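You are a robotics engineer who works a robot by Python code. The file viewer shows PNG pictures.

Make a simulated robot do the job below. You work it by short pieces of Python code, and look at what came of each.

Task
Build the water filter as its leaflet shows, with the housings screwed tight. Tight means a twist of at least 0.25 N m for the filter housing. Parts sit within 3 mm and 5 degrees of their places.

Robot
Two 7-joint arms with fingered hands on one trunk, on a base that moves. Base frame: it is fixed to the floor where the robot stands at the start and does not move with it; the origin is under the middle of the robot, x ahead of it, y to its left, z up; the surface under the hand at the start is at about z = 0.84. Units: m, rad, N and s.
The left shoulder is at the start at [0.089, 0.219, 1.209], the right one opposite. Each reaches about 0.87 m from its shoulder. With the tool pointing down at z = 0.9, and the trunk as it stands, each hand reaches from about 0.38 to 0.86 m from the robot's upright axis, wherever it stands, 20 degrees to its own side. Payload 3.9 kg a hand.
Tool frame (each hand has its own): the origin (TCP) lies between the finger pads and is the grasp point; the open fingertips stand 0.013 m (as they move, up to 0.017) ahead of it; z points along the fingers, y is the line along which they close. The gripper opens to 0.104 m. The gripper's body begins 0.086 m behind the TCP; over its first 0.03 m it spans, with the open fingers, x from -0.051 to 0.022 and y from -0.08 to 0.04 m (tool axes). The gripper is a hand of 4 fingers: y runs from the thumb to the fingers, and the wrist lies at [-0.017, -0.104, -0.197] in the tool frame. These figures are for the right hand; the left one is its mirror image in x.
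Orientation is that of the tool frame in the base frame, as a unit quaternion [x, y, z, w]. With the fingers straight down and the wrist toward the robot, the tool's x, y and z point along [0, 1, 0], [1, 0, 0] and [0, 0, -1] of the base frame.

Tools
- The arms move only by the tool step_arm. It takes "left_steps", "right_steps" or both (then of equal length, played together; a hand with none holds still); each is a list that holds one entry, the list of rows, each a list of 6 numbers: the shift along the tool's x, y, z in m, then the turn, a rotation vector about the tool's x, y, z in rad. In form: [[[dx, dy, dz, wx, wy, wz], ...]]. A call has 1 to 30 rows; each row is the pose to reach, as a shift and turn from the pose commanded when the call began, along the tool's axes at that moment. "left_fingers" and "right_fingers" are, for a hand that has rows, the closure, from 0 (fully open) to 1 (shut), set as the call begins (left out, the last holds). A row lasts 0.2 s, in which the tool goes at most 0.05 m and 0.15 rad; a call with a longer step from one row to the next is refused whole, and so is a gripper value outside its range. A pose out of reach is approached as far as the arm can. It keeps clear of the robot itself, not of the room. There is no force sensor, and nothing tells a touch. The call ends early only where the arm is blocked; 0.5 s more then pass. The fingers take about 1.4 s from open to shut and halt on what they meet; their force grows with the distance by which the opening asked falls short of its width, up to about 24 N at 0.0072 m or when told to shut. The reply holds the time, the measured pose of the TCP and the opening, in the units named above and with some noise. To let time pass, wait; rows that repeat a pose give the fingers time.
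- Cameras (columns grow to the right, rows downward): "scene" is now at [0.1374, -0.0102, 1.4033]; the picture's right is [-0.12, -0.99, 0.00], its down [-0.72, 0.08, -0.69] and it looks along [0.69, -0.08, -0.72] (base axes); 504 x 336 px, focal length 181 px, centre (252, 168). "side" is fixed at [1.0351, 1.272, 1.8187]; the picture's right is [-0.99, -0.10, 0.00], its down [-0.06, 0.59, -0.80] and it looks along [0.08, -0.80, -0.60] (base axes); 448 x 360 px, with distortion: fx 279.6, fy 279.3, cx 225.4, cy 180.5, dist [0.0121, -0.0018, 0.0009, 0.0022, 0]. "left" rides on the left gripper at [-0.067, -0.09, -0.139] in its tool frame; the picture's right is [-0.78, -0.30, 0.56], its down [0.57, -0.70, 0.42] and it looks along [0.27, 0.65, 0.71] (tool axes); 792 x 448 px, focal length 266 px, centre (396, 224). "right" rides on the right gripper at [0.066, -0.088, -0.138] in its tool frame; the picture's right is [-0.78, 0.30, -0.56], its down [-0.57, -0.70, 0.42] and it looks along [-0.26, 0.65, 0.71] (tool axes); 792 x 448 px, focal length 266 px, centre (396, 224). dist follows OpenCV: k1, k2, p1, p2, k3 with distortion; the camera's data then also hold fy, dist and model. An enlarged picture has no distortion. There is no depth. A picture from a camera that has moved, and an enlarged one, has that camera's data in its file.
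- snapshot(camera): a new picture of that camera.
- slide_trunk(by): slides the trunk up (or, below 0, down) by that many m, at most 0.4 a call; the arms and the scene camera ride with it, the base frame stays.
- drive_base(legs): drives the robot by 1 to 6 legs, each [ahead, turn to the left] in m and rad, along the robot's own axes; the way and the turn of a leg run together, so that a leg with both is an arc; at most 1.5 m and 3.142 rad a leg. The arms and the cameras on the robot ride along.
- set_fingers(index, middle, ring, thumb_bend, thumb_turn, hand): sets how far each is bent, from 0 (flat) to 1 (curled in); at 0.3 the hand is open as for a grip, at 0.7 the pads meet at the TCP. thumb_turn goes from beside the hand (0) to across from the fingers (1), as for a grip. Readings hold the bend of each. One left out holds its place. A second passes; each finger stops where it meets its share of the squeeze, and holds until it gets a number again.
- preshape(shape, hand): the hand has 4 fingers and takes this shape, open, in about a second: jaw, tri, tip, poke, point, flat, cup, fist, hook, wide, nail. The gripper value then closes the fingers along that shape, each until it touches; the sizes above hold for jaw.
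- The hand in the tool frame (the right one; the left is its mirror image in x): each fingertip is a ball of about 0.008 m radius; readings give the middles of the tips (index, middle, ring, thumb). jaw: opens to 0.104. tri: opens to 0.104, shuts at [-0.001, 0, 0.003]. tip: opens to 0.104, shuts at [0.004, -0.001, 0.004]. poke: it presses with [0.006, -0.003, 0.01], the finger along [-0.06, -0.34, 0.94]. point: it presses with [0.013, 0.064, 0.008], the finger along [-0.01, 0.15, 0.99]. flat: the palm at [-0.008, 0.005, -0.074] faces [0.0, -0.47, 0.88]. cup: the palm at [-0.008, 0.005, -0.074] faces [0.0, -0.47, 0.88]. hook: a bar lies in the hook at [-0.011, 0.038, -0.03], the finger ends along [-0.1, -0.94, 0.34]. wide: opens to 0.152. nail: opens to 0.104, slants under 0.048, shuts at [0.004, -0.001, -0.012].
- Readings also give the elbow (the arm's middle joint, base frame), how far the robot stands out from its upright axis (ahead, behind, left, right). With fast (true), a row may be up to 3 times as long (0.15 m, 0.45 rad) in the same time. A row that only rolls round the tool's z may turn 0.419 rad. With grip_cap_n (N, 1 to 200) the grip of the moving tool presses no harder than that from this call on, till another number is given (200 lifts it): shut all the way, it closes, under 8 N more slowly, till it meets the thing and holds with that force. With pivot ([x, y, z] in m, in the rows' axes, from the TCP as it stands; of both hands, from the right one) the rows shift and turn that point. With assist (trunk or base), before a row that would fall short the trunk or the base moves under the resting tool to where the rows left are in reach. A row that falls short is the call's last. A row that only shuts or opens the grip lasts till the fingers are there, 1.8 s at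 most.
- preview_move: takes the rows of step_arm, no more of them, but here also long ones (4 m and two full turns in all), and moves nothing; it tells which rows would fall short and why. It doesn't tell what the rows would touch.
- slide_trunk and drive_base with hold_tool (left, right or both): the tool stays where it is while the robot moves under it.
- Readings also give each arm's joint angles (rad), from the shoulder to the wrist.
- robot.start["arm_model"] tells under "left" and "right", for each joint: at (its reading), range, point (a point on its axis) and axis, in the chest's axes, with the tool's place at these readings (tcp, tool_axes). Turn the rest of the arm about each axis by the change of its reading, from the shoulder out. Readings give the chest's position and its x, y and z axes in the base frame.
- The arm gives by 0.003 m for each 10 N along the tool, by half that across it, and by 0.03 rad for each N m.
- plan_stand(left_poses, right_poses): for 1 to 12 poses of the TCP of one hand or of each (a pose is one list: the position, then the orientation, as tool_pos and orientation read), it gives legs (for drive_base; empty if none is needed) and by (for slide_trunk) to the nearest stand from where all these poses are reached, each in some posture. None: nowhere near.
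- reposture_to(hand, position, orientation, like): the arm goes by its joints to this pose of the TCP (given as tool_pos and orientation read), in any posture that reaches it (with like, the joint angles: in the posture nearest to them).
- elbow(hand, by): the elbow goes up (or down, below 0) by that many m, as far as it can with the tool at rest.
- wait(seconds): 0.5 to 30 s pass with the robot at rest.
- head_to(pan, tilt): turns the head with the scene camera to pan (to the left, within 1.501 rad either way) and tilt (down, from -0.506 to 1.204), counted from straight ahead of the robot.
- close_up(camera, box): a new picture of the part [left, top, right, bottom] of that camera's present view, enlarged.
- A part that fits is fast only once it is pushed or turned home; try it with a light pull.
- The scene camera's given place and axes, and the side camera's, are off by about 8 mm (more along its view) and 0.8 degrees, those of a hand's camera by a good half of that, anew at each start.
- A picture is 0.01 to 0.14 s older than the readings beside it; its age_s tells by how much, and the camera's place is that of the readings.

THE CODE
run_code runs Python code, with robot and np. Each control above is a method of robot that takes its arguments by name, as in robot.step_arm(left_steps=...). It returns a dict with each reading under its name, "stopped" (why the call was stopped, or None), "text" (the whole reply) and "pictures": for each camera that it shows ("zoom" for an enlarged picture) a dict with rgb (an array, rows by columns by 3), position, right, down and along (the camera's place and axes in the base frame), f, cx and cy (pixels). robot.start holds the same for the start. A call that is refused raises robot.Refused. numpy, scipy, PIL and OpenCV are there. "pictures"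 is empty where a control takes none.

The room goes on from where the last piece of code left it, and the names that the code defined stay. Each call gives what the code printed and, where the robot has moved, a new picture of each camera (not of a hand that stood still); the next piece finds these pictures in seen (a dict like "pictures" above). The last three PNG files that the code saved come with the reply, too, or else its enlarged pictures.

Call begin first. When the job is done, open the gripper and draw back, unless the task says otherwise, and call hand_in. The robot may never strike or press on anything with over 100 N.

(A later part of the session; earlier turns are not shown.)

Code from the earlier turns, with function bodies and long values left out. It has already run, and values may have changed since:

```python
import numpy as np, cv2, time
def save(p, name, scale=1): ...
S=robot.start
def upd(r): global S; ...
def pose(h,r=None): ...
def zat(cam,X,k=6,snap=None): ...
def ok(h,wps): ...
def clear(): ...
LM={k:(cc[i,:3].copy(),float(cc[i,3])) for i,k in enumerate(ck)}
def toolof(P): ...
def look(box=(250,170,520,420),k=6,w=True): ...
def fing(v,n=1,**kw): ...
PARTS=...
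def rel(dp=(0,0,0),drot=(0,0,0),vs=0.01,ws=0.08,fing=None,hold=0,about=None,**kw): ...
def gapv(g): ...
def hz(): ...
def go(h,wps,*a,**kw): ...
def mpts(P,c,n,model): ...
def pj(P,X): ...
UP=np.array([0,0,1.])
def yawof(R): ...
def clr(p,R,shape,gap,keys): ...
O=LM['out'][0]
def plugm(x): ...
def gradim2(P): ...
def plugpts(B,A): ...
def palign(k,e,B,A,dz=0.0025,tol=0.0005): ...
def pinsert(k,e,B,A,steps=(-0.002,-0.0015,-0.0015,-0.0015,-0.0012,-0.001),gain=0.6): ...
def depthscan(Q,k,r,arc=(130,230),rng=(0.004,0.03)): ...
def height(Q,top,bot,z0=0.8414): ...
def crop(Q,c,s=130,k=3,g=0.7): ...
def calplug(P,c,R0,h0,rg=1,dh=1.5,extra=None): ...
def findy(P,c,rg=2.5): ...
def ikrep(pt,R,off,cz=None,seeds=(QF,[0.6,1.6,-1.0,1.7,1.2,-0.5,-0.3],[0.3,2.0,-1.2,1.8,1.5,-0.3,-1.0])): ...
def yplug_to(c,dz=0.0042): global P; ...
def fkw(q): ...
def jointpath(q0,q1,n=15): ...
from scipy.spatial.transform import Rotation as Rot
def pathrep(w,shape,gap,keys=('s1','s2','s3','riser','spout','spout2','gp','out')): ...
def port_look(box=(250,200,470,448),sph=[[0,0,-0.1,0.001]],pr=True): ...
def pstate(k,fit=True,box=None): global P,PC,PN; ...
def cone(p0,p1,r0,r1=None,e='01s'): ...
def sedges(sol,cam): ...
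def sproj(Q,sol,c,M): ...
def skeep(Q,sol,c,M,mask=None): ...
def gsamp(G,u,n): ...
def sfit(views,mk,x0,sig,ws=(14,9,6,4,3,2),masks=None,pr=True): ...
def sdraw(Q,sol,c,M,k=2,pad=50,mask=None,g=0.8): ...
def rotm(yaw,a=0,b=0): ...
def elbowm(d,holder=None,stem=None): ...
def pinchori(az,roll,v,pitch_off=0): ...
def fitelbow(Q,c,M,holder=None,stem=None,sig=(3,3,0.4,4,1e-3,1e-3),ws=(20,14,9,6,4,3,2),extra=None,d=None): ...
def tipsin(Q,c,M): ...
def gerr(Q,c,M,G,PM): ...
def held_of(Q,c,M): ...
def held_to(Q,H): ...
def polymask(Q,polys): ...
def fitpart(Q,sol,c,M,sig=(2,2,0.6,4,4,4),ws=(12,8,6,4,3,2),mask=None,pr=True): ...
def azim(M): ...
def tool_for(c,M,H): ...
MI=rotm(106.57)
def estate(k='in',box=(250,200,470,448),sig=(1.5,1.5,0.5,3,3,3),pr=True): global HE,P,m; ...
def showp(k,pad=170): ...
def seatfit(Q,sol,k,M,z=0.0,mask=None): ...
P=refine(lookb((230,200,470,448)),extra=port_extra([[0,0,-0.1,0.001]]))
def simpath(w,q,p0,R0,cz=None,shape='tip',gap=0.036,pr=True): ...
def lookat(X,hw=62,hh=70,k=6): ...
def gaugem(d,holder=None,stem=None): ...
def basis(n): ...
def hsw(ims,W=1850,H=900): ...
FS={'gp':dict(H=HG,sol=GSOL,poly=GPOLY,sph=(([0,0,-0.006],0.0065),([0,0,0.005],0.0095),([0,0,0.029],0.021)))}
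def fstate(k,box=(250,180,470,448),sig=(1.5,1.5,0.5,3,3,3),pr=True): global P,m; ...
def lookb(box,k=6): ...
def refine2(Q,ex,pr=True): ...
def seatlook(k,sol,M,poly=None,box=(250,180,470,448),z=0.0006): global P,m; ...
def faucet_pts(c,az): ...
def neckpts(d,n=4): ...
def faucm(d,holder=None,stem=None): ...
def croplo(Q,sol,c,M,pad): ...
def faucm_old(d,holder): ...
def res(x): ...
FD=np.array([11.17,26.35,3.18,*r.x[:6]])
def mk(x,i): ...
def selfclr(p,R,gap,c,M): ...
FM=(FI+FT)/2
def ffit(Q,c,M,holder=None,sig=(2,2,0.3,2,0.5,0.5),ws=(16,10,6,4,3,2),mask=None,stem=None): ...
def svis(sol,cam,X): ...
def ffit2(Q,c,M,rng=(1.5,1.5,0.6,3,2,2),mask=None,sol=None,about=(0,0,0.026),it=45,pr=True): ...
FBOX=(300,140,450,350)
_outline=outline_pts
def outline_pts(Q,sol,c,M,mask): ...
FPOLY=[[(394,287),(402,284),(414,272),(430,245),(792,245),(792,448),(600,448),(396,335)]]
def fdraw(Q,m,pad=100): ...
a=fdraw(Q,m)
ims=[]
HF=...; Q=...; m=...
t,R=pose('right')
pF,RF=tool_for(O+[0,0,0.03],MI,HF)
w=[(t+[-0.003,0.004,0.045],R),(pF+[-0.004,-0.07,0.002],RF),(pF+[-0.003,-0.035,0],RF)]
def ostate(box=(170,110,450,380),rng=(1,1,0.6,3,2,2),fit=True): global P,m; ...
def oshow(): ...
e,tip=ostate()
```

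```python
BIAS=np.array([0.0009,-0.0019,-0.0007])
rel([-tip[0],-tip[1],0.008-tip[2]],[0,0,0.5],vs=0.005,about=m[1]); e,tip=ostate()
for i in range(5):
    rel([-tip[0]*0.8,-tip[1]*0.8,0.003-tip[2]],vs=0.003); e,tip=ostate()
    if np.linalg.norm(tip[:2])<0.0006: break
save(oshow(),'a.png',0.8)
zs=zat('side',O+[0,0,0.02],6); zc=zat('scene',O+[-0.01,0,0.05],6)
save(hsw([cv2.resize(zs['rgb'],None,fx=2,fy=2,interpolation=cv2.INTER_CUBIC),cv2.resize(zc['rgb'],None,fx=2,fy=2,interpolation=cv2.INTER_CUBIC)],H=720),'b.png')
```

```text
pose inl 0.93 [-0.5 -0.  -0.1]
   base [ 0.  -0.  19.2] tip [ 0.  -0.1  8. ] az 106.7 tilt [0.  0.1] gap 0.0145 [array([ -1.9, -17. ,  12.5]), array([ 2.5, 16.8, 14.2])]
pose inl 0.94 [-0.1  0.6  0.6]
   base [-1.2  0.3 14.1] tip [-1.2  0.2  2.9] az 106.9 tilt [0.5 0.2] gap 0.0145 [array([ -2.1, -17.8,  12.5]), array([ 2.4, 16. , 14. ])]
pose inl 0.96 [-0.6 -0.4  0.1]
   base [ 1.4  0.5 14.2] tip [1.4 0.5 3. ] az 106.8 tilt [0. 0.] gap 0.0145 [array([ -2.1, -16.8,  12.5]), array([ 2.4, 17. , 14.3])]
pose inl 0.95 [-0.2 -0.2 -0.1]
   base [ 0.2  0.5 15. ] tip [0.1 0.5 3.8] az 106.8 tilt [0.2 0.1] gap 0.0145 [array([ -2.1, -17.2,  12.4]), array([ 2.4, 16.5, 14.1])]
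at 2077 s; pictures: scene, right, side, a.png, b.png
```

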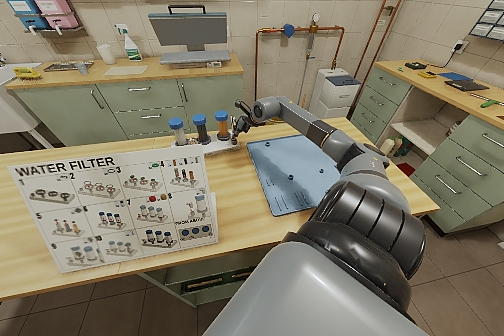

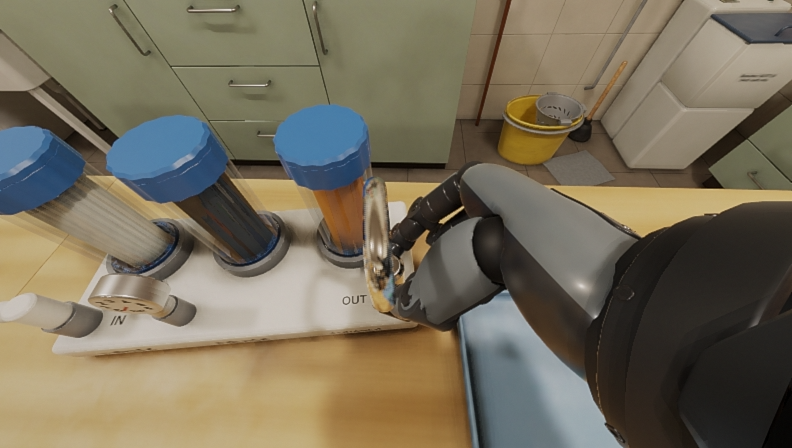

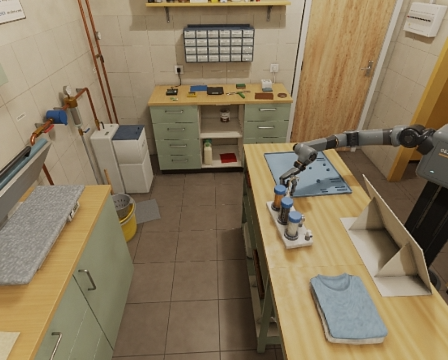

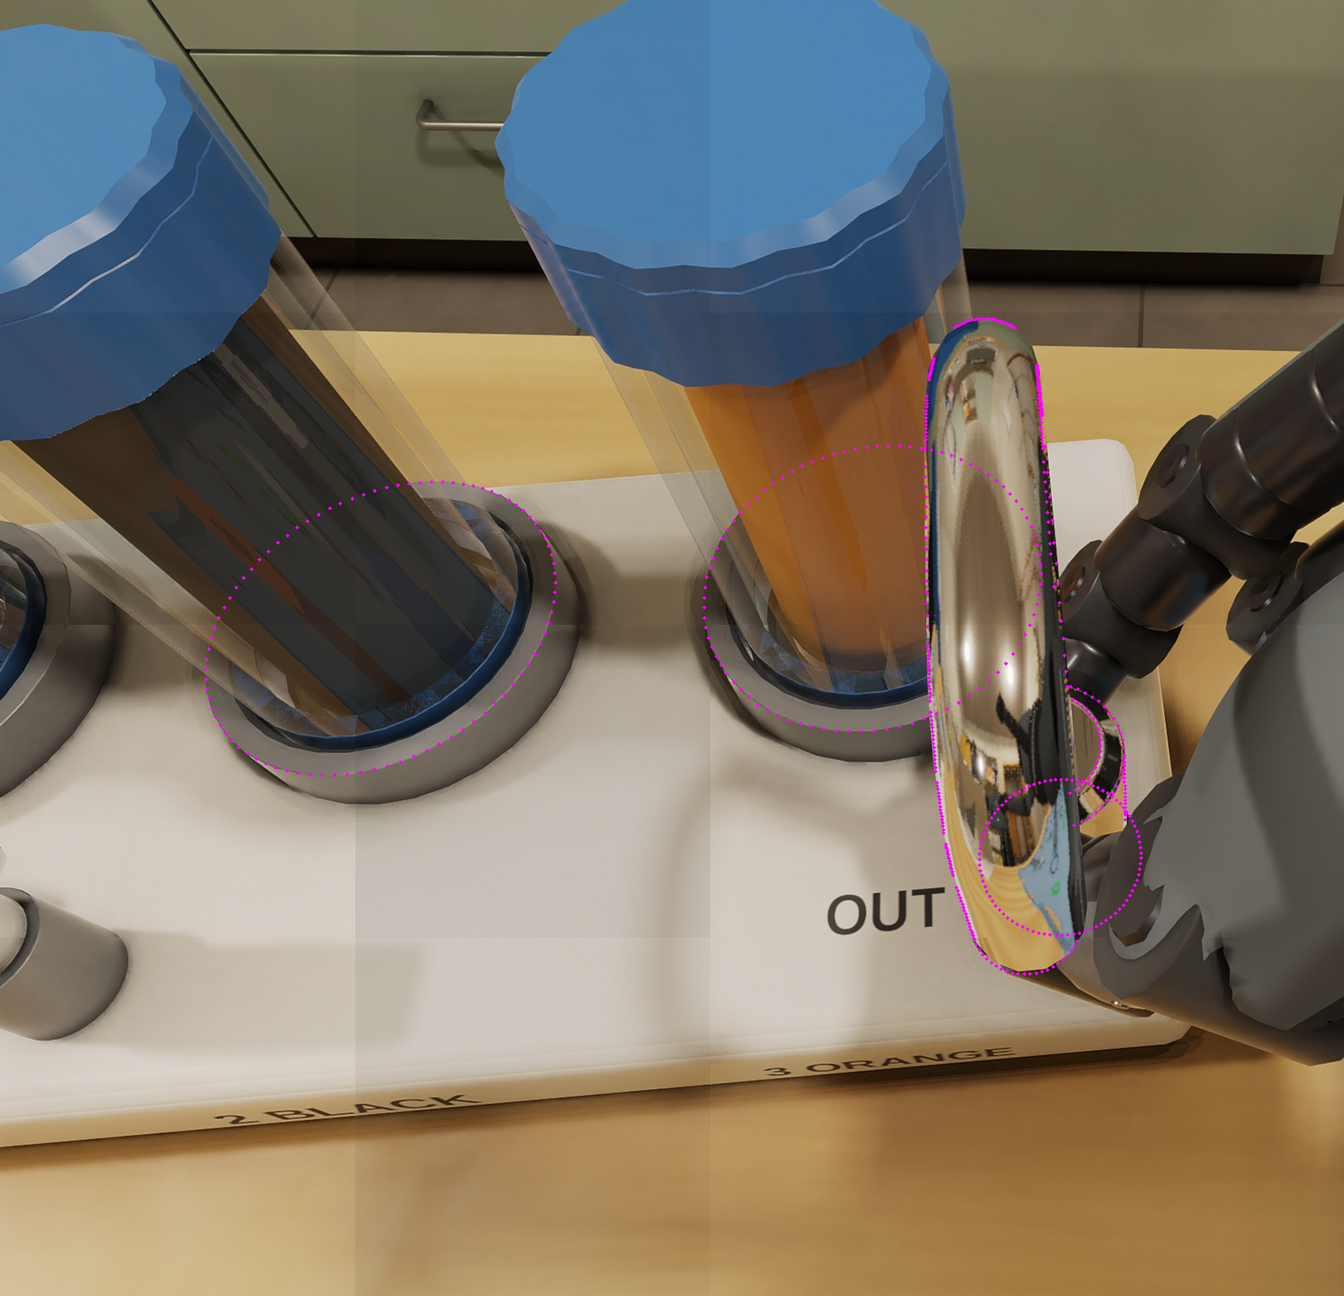

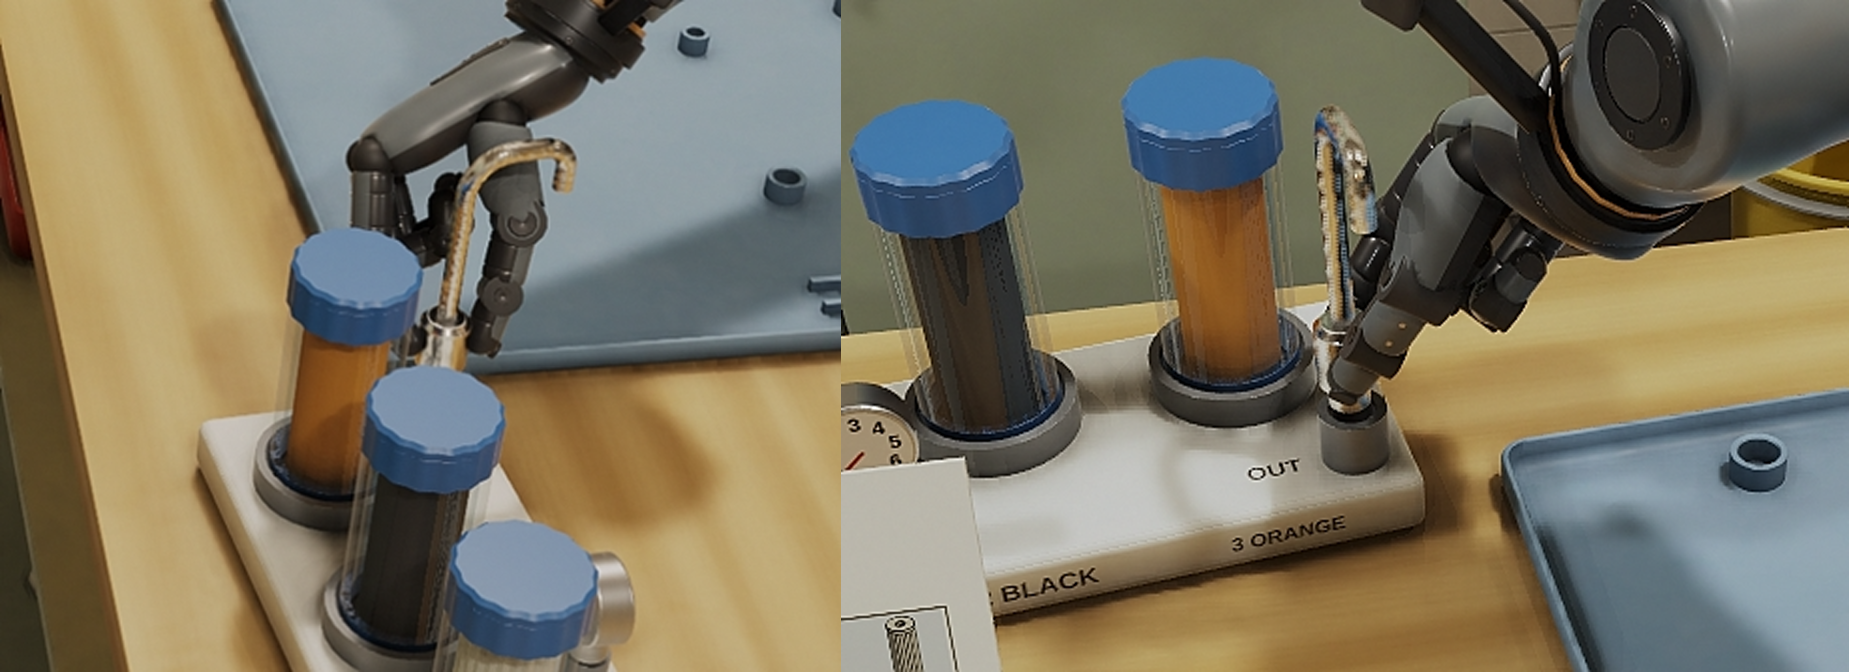

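```python
z0=hz()[0][2]; rel([-0.0001,-0.0004,-0.008],vs=0.0015); print(hz()[0],hz()[0][2]-z0); e,tip=ostate(rng=(1.5,1.5,1.0,4,3,3))
def both():
    zc=zat('scene',O+[-0.01,0,0.05],6); X,T,sg=outline_pts(P,*m,polymask(P,FPOLY))
    return hsw([fdraw(P,m),cv2.resize(zc['rgb'][20:280,130:380],None,fx=4,fy=4,interpolation=cv2.INTER_CUBIC)],H=1000)
save(both(),'a.png')
```

```text
[0.838  0.1291 0.9086] -0.008297956922069694
pose inl 0.94 [-0.5 -0.2  0.4]
   base [-0.4 -0.5  7.8] tip [-0.4 -0.3 -3.4] az 106.6 tilt [-0.  -1.1] gap 0.0133 [array([ -1.3, -14.2,  11.9]), array([ 1.2, 13.1, 12.4])]
at 2081 s; pictures: scene, right, side, a.png
```

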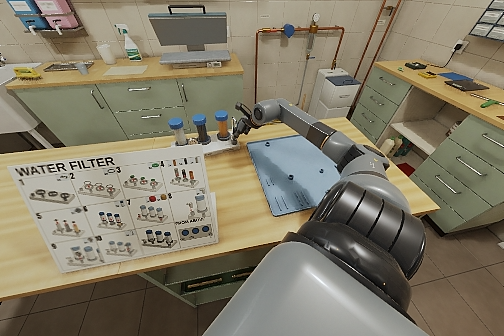

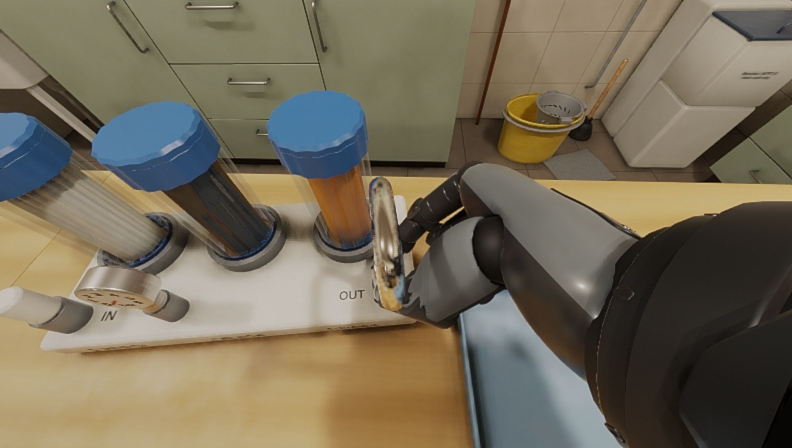

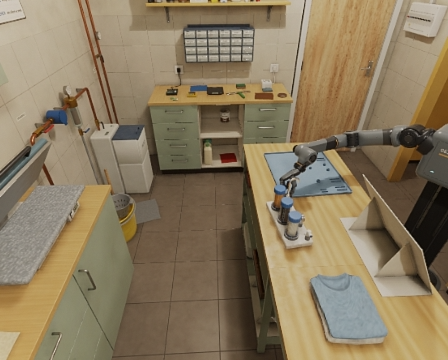

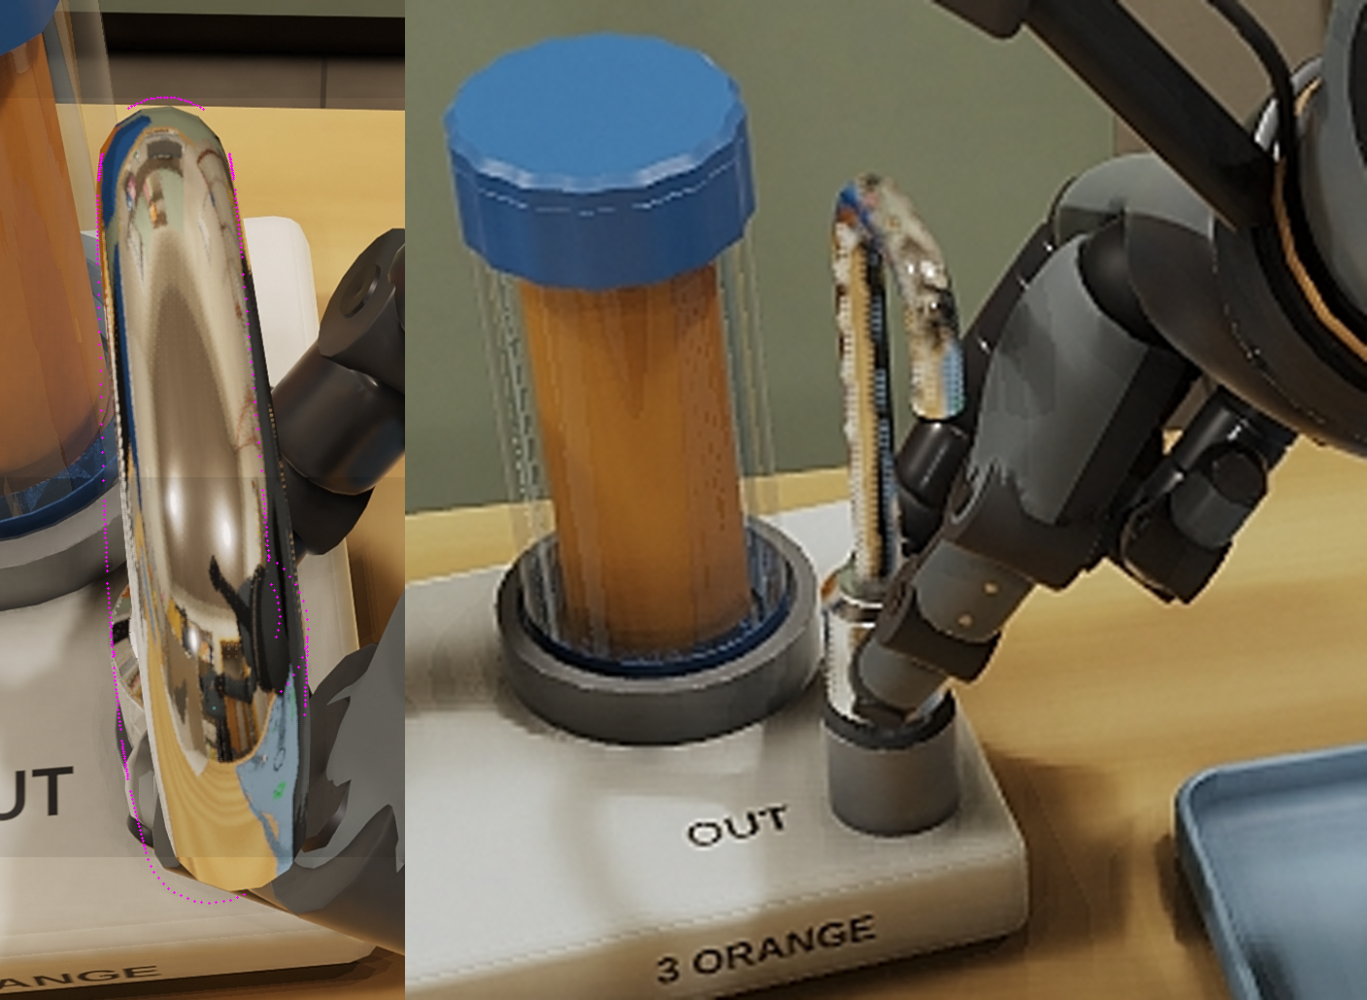

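```python
def fseat(z,M=None,rng=(0.5,0.5,1.2,6,3,3),seeds=(-3,0,3)):
    global m
    best=None
    for a in seeds:
        r=ffit2(P,O+[0,0,z],rotm(106.57+a) if M is None else cv2.Rodrigues(np.radians([0,0,a*1.0]))[0]@M,mask=polymask(P,FPOLY),rng=rng,about=(0,0,0),it=40,pr=False)
        X,T,sg=outline_pts(P,*r,polymask(P,FPOLY)); Xw=r[1]+X@r[2].T; u=pj(P,Xw); t=pj(P,Xw+T@r[2].T*1e-4)-u; t/=np.linalg.norm(t,axis=1)[:,None]+1e-12; n=np.stack([t[:,1],-t[:,0]],1)
        s=np.array([-2,0,2,7,11,16.]); g=np.tanh(gsamp(gradim2(P),u[:,None]+(n*np.where(sg==0,1,sg)[:,None])[:,None]*s[None,:,None],n)/1.5); v=(0.5*g[:,1]+0.5*g[:,:3].max(1)-np.where(sg!=0,g[:,3:].mean(1),0)).mean()
        print('   ',a,'score %.2f'%v,((r[1]-O)*1000).round(1),'az %.1f'%azim(r[2]),np.degrees(r[2][:2,2]).round(1))
        if best is None or v>best[0]: best=(v,r)
    m=best[1]; FS['out']['H']=held_of(P,m[1],m[2]); return m
fseat(0.0065); print(tipsin(P,*m[1:])); save(both(),'a.png')
```

```text
-3 score 0.55 [-0.  -0.3  7.6] az 109.5 [-0.2 -0.8]
    0 score 0.56 [ 0.1 -0.2  7.6] az 109.4 [-0.2 -0.9]
    3 score 0.56 [ 0.1 -0.2  7.8] az 109.5 [-0.3 -0.9]
[array([ -2.2, -13.6,  11.9]), array([ 1.7, 13.5, 12.5])]
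at 2081 s; pictures: a.png
```

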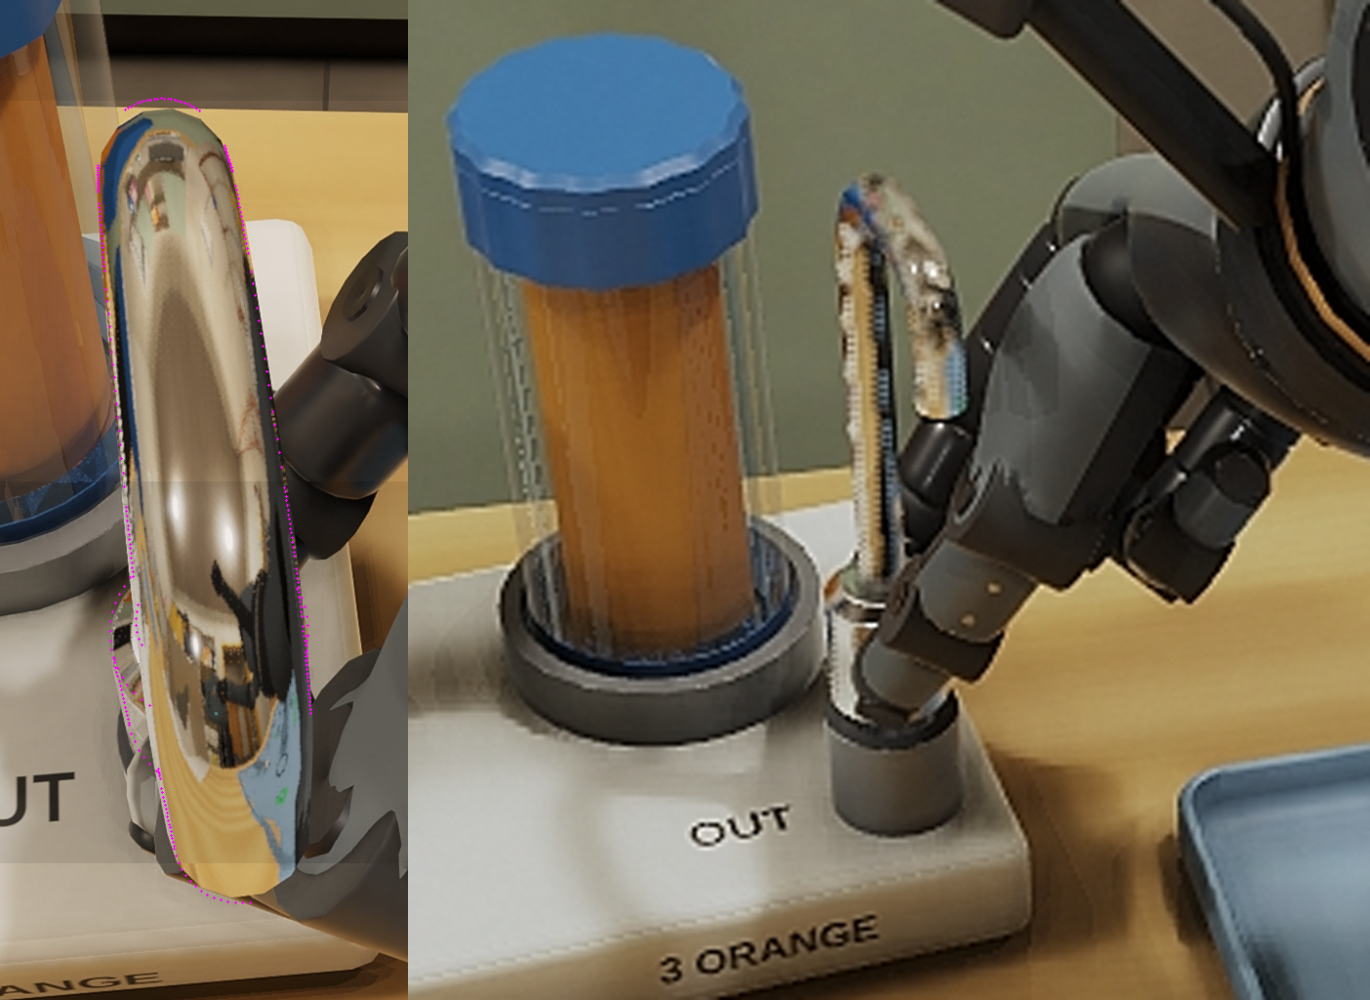

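```python
z0=hz()[0][2]; rel([0,0.0002,-0.004],[0,0,-3.0],vs=0.001,about=O-BIAS+[0,0,0.02]); print(hz()[0],hz()[0][2]-z0); e,tip=ostate(fit=False)
fseat(e[2]-0.001); print(tipsin(P,*m[1:])); save(both(),'a.png')
```

```text
[0.8375 0.1302 0.9054] -0.0033121391192989513
pose inl 0.97 [ 0.1 -0.3  0.5]
   base [0.6 0.5 4.7] tip [ 0.7  0.7 -6.5] az 107.0 tilt [-0.6 -1. ] gap 0.0111 [array([ -2.2, -13.6,  11.9]), array([ 0.9, 14.8, 13.1])]
    -3 score 0.38 [-0.1 -0.6  4.7] az 104.9 [-1.8 -0.9]
    0 score 0.38 [ 0.  -0.6  4.7] az 105.1 [-1.8 -0.8]
    3 score 0.55 [0.  0.2 2.3] az 112.6 [-1.  -0.4]
[array([ -3.5, -14. ,  14.2]), array([ 2.3, 13.9, 15.6])]
at 2084 s; pictures: scene, side, a.png
```

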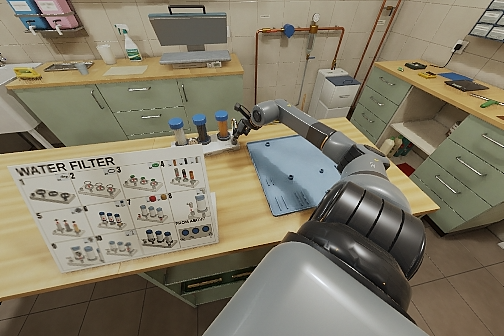

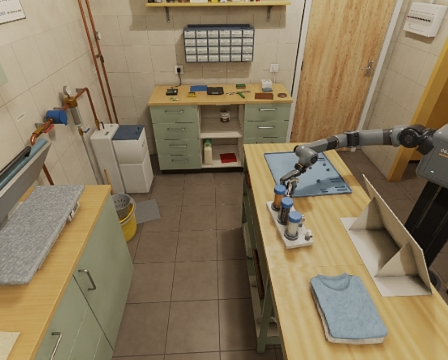

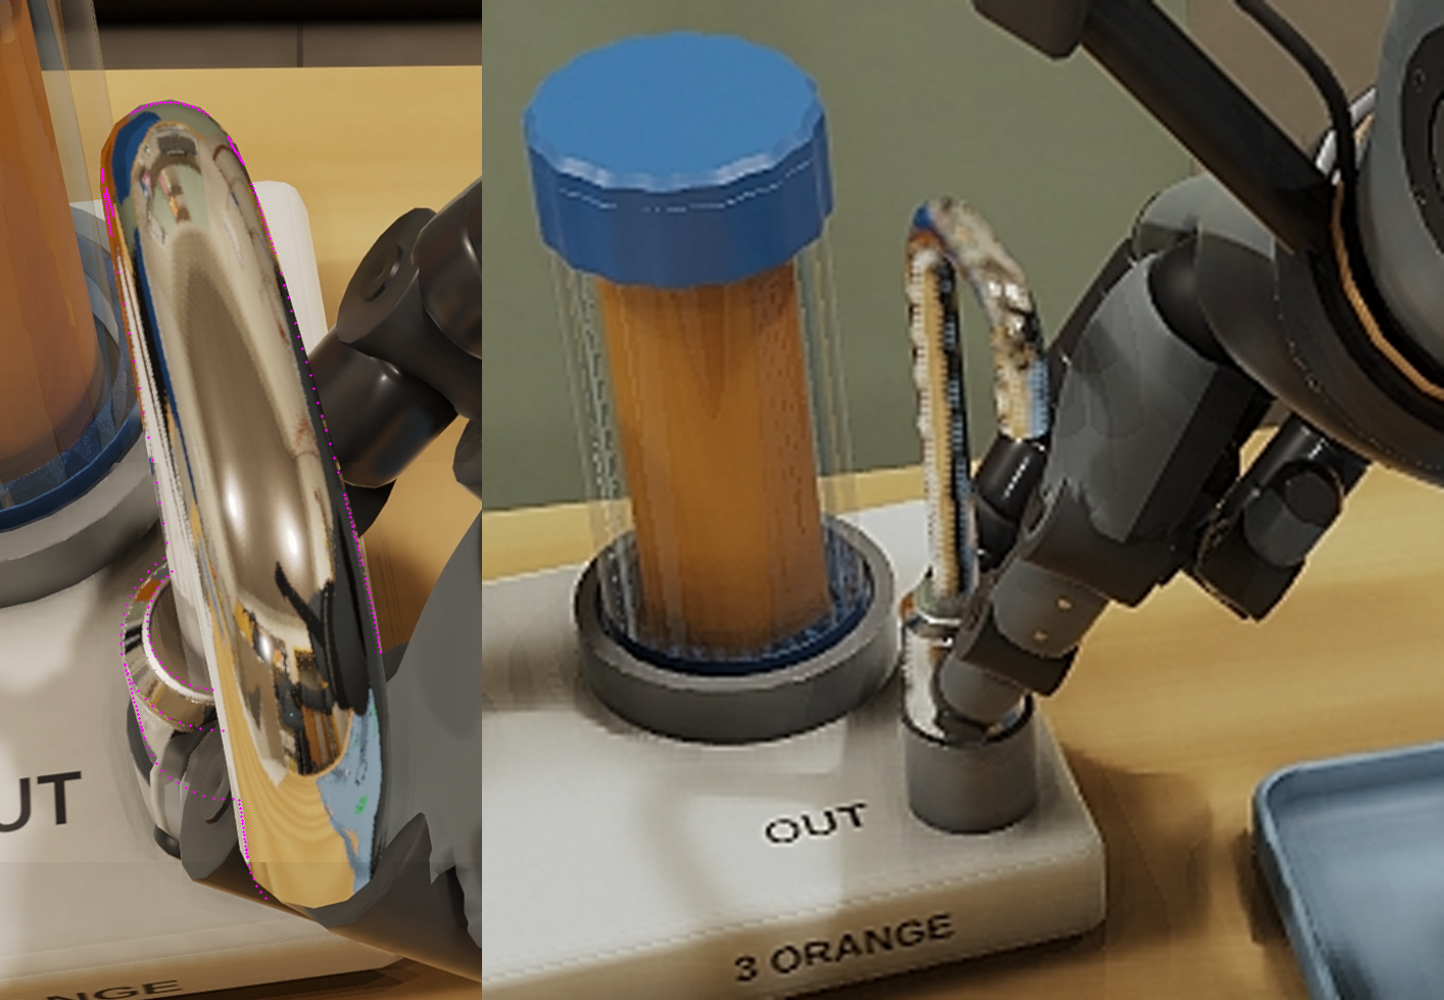

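```python
fing(1.0,2,grip_cap_n=4); 
for i in range(2):
    e,tip=ostate(fit=False); fseat(0.002,M=m[2],seeds=(-4,0,4),rng=(0.5,0.5,1.5,5,3,3)); print(S['time'],hz()[0],tipsin(P,*m[1:]),P['gap'])
    if i==0: upd(robot.wait(seconds=1.0))
save(both(),'a.png')
```

```text
pose inl 0.95 [ 0.  -0.4  0.6]
   base [ 0.  -0.   2.4] tip [ 0.2  0.1 -8.8] az 112.6 tilt [-1.  -0.4] gap 0.0112 [array([ -3.5, -14. ,  14.2]), array([ 2.7, 13.6, 14.4])]
    -4 score 0.54 [-0.5  0.1  2.7] az 112.6 [-0.9 -0.5]
    0 score 0.57 [-0.3  0.5  1.5] az 112.7 [-0.3 -0.5]
    4 score 0.56 [-0.6  0.   1.5] az 112.8 [-0.3 -0.2]
2085.6 [0.8377 0.1301 0.9054] [array([ -4. , -14. ,  15.3]), array([ 2.2, 13.6, 15.2])] 0.0112
pose inl 0.94 [ 0.1 -0.4  0.6]
   base [-0.2  0.5  1.5] tip [-0.2  0.6 -9.7] az 112.7 tilt [-0.3 -0.5] gap 0.0111 [array([ -4. , -14. ,  15.3]), array([ 3.1, 14.3, 15.5])]
    -4 score 0.58 [-0.3  0.5  0.9] az 112.4 [-0.1 -0.5]
    0 score 0.57 [-0.4  0.5  1.5] az 112.8 [-0.3 -0.4]
    4 score 0.58 [-0.5  0.4  1. ] az 112.8 [-0.1 -0.3]
2087.6 [0.8377 0.1301 0.9055] [array([ -4. , -14.2,  15.9]), array([ 3.2, 14. , 15.9])] 0.0111
at 2088 s; pictures: scene, side, a.png
```

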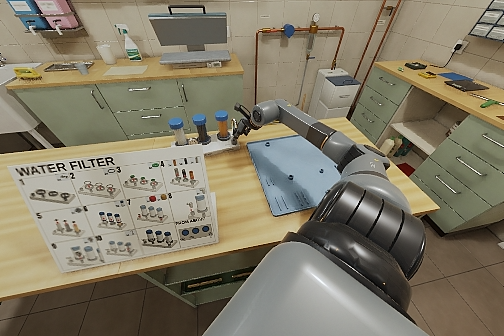

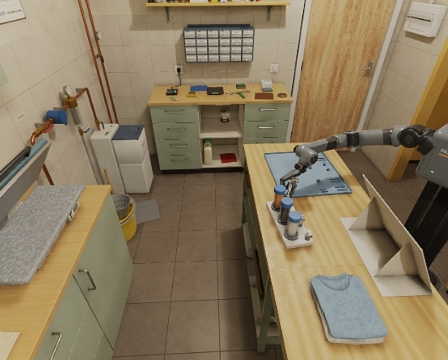

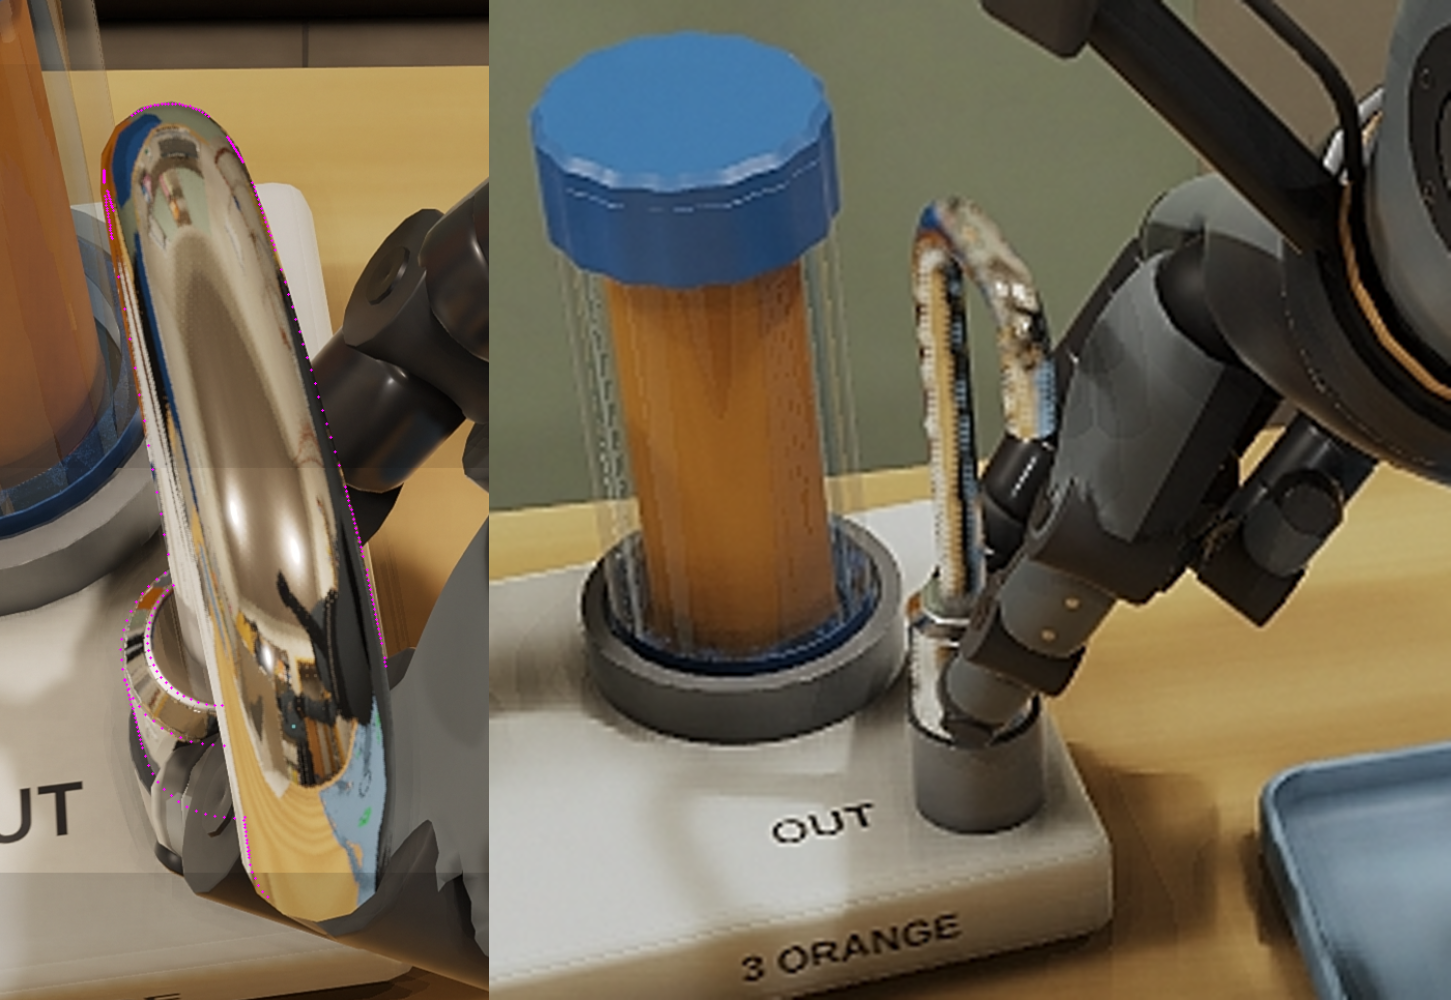

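```python
rel([0,0,0],[0,0,-5.0],vs=0.001,ws=0.02,about=O-BIAS+[0,0,0.02]); print(hz()[0]); e,tip=ostate(fit=False)
fseat(0.0012,seeds=(-2,2,6,9),rng=(0.5,0.5,1.2,4,2,2)); print(tipsin(P,*m[1:]),selfclr(*toolof(P),0.015,m[1],m[2])); save(both(),'a.png')
```

```text
[0.8376 0.1299 0.9054]
pose inl 0.92 [-1.2  0.2  0.3]
   base [-1.3  1.1  0.6] tip [ -1.3   1.1 -10.6] az 107.8 tilt [ 0.1 -0.4] gap 0.0107 [array([ -4.5, -14.5,  15.1]), array([ 1.8, 14.1, 14.5])]
    -2 score 0.40 [0.1 0.4 0.5] az 103.7 [-0.1 -0.4]
    2 score 0.75 [-0.6  0.4  1.8] az 113.0 [-0.4 -0.3]
    6 score 0.74 [-0.1  0.7 -0.1] az 113.1 [ 0.3 -0.3]
    9 score 0.74 [-0.3  0.6  0.3] az 113.2 [ 0.2 -0.2]
[array([ -5. , -13.7,  13.8]), array([ 3.9, 14.2, 13.5])] (np.float64(2.2), np.float64(0.8957))
at 2090 s; pictures: scene, right, side, a.png
```

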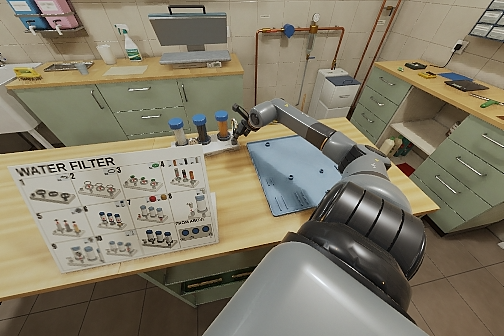

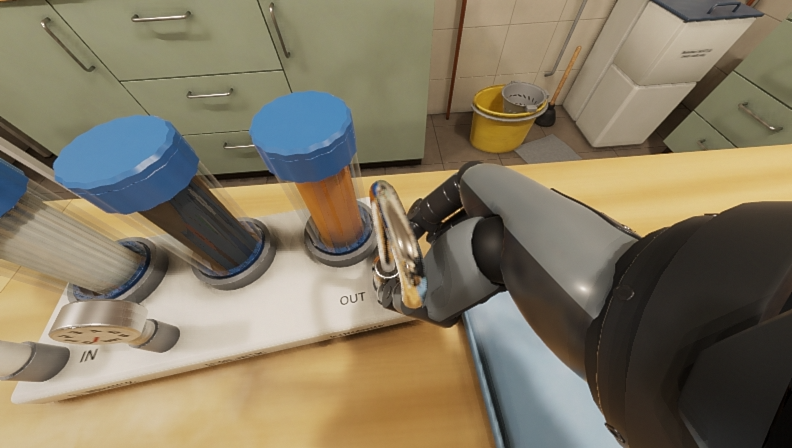

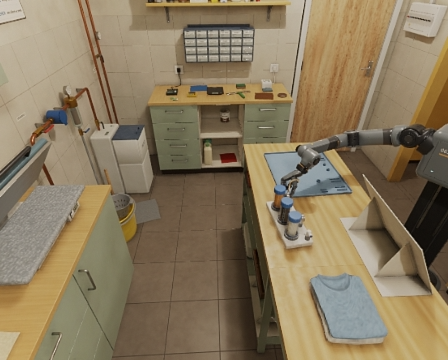

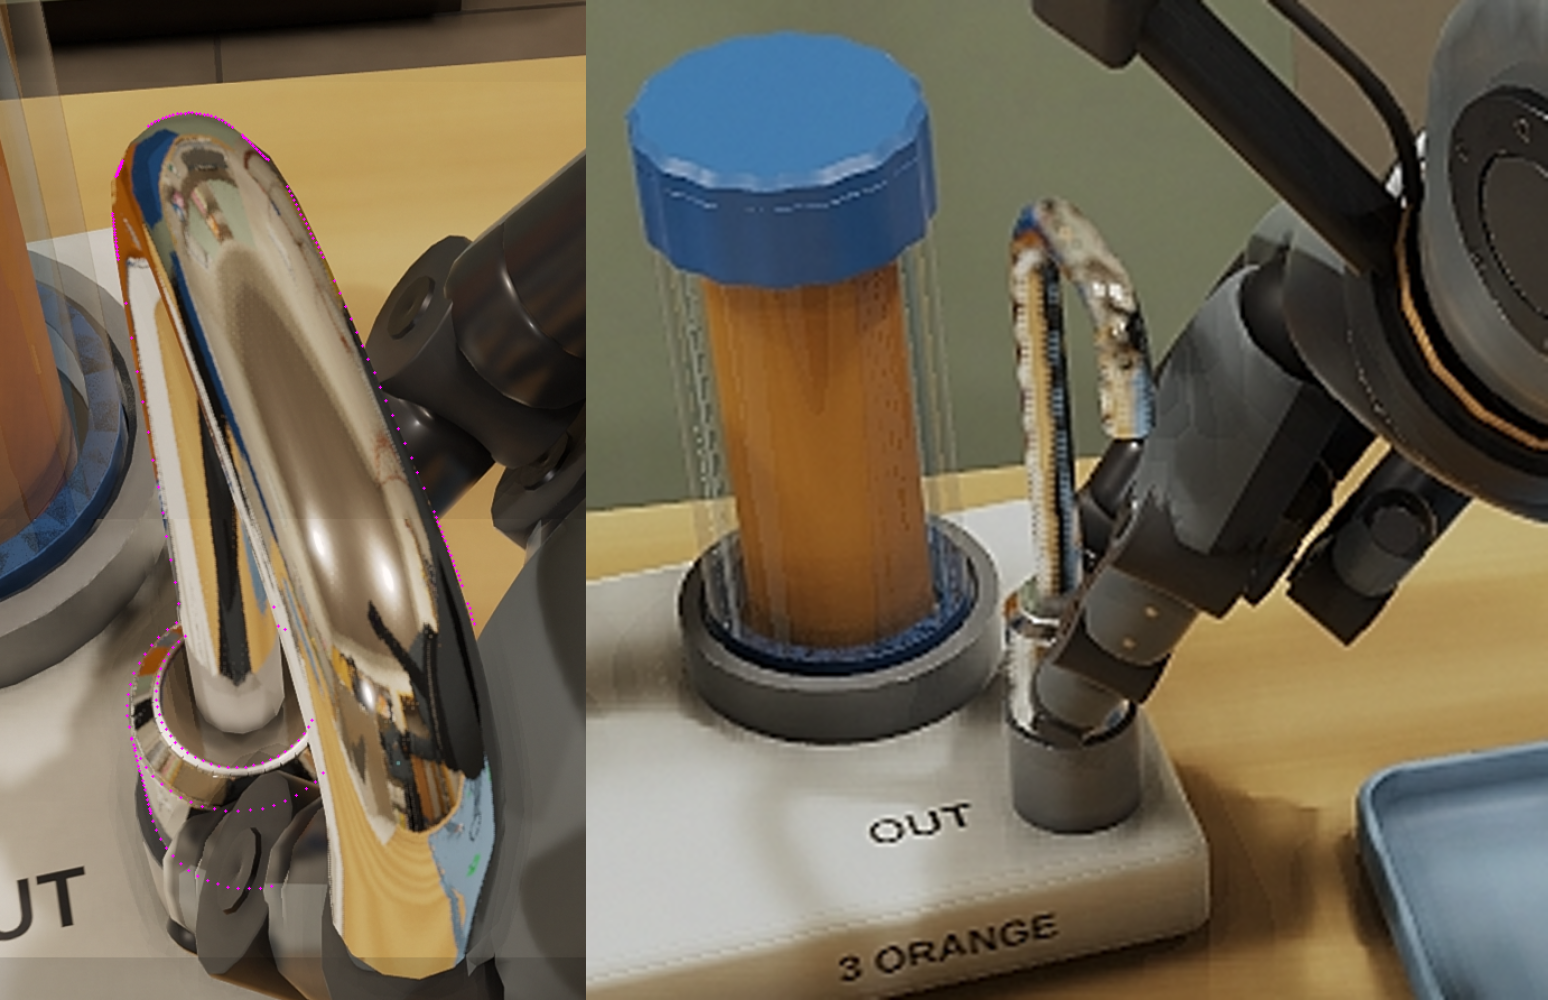

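```python
rel([0,0,0.003],vs=0.001); print(hz()[0]); e,tip=ostate(fit=False)
fseat(0.002,seeds=(3,6,9),rng=(0.5,0.5,2.0,4,2,2)); print(tipsin(P,*m[1:]),P['gap']); save(both(),'a.png')
```

```text
[0.8377 0.1299 0.9062]
pose inl 0.90 [-0.8 -0.3  0.5]
   base [-0.1 -0.2  2.8] tip [-0.  -0.1 -8.4] az 113.0 tilt [-0.4 -0.2] gap 0.0111 [array([ -4.1, -13.1,  14.7]), array([ 3.9, 14.2, 13.5])]
    3 score 0.75 [-0.5  0.4  1.8] az 112.8 [-0.4 -0.4]
    6 score 0.74 [-0.4  0.6 -0. ] az 113.1 [ 0.4 -0.2]
    9 score 0.74 [-0.6  0.4 -0. ] az 113.0 [ 0.5 -0.1]
[array([ -4.8, -13.3,  15.6]), array([ 3.1, 14. , 14.5])] 0.0111
at 2092 s; pictures: scene, side, a.png
```

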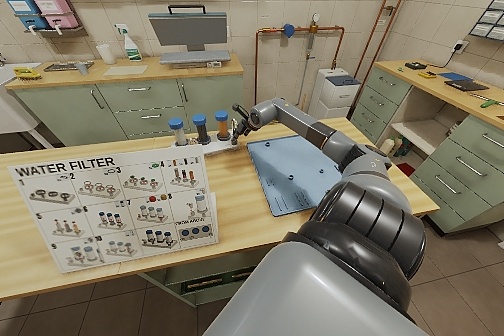

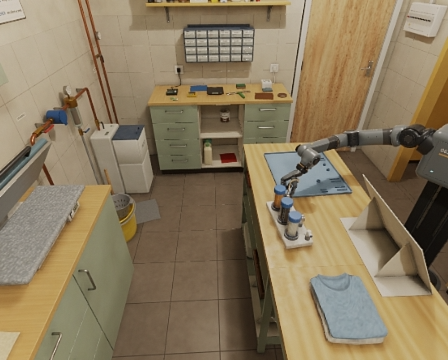

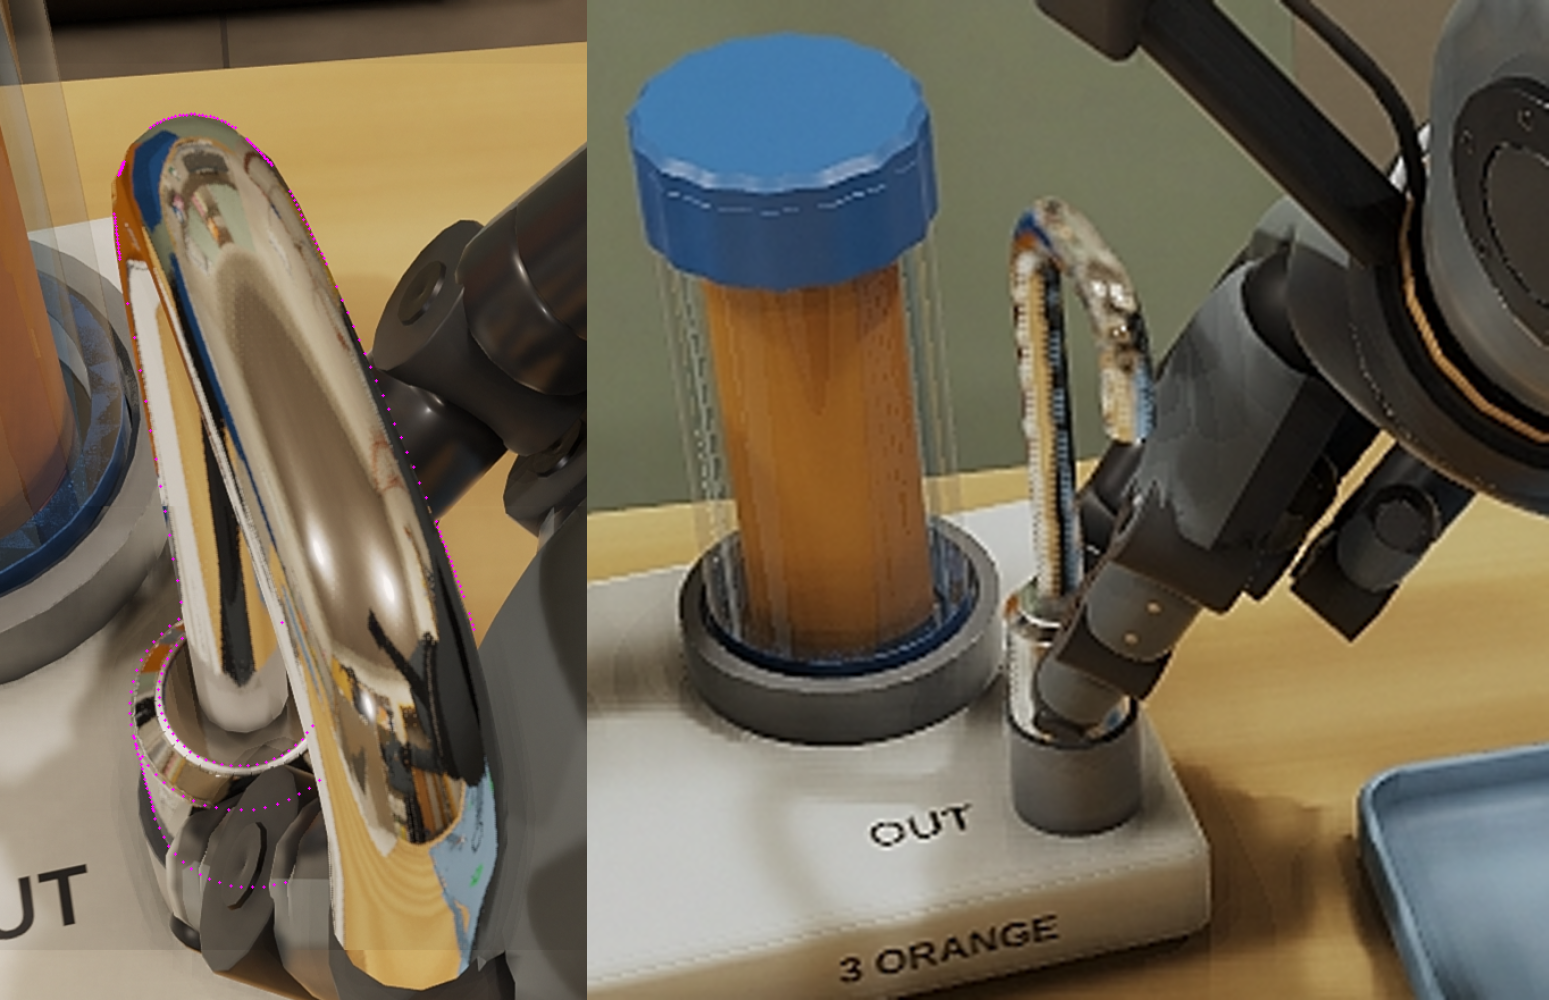

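```python
rel([0,0,-0.0025],vs=0.001); fing(gapv(0.036),3); print(hz()[0],S['right_finger_gap'])
t,R=pose('right'); piv=O-BIAS+[0,0,0.015]; print('pinch mid - axis',(t+R@FM-piv)*1000)
Rz18=cv2.Rodrigues(np.radians([0,0,18.]))[0]; p2=piv+Rz18@(t-piv); print(clr(p2,Rz18@R,'tip',0.036,('s3',)),yawof(R),ok('right',[(p2,Rz18@R)]))
rel([0,0,0],[0,0,18.0],ws=0.05,about=piv); e,tip=ostate(fit=False)
fseat(0.0006,seeds=(3,6,9),rng=(0.4,0.4,0.8,3,1.5,1.5)); print(tipsin(P,*m[1:]),P['gap'],gerr(P,O,np.eye(3),np.array([0,0,0.015]),FM)*1000); save(both(),'a.png')
```

```text
[0.837  0.1294 0.9046] 0.037
pinch mid - axis [-0.2764 -0.3885  0.7301]
(np.float64(0.010330231071214903), 's3') -12.395165669799379 True
pose inl 0.90 [ 0.7  0.1 -0.1]
   base [ 0.1  0.  -0.3] tip [  0.1   0.2 -11.5] az 130.7 tilt [-0.3 -0.6] gap 0.037 [array([-11.8, -24. ,  14. ]), array([11.8, 23.2, 18.3])]
    3 score 0.70 [-0.2 -0.4  1.2] az 112.6 [-0.2  0.1]
    6 score 0.70 [ 0.  -0.5  1.1] az 112.5 [-0.3  0.1]
    9 score 0.69 [ 0.  -0.2  1.4] az 112.6 [-0.3 -0.1]
[array([ -3.4, -26.6,  12.7]), array([ 4.2, 25.6, 16.8])] 0.037 [0.5579 0.0511 1.0767]
at 2098 s; pictures: scene, right, side, a.png
```

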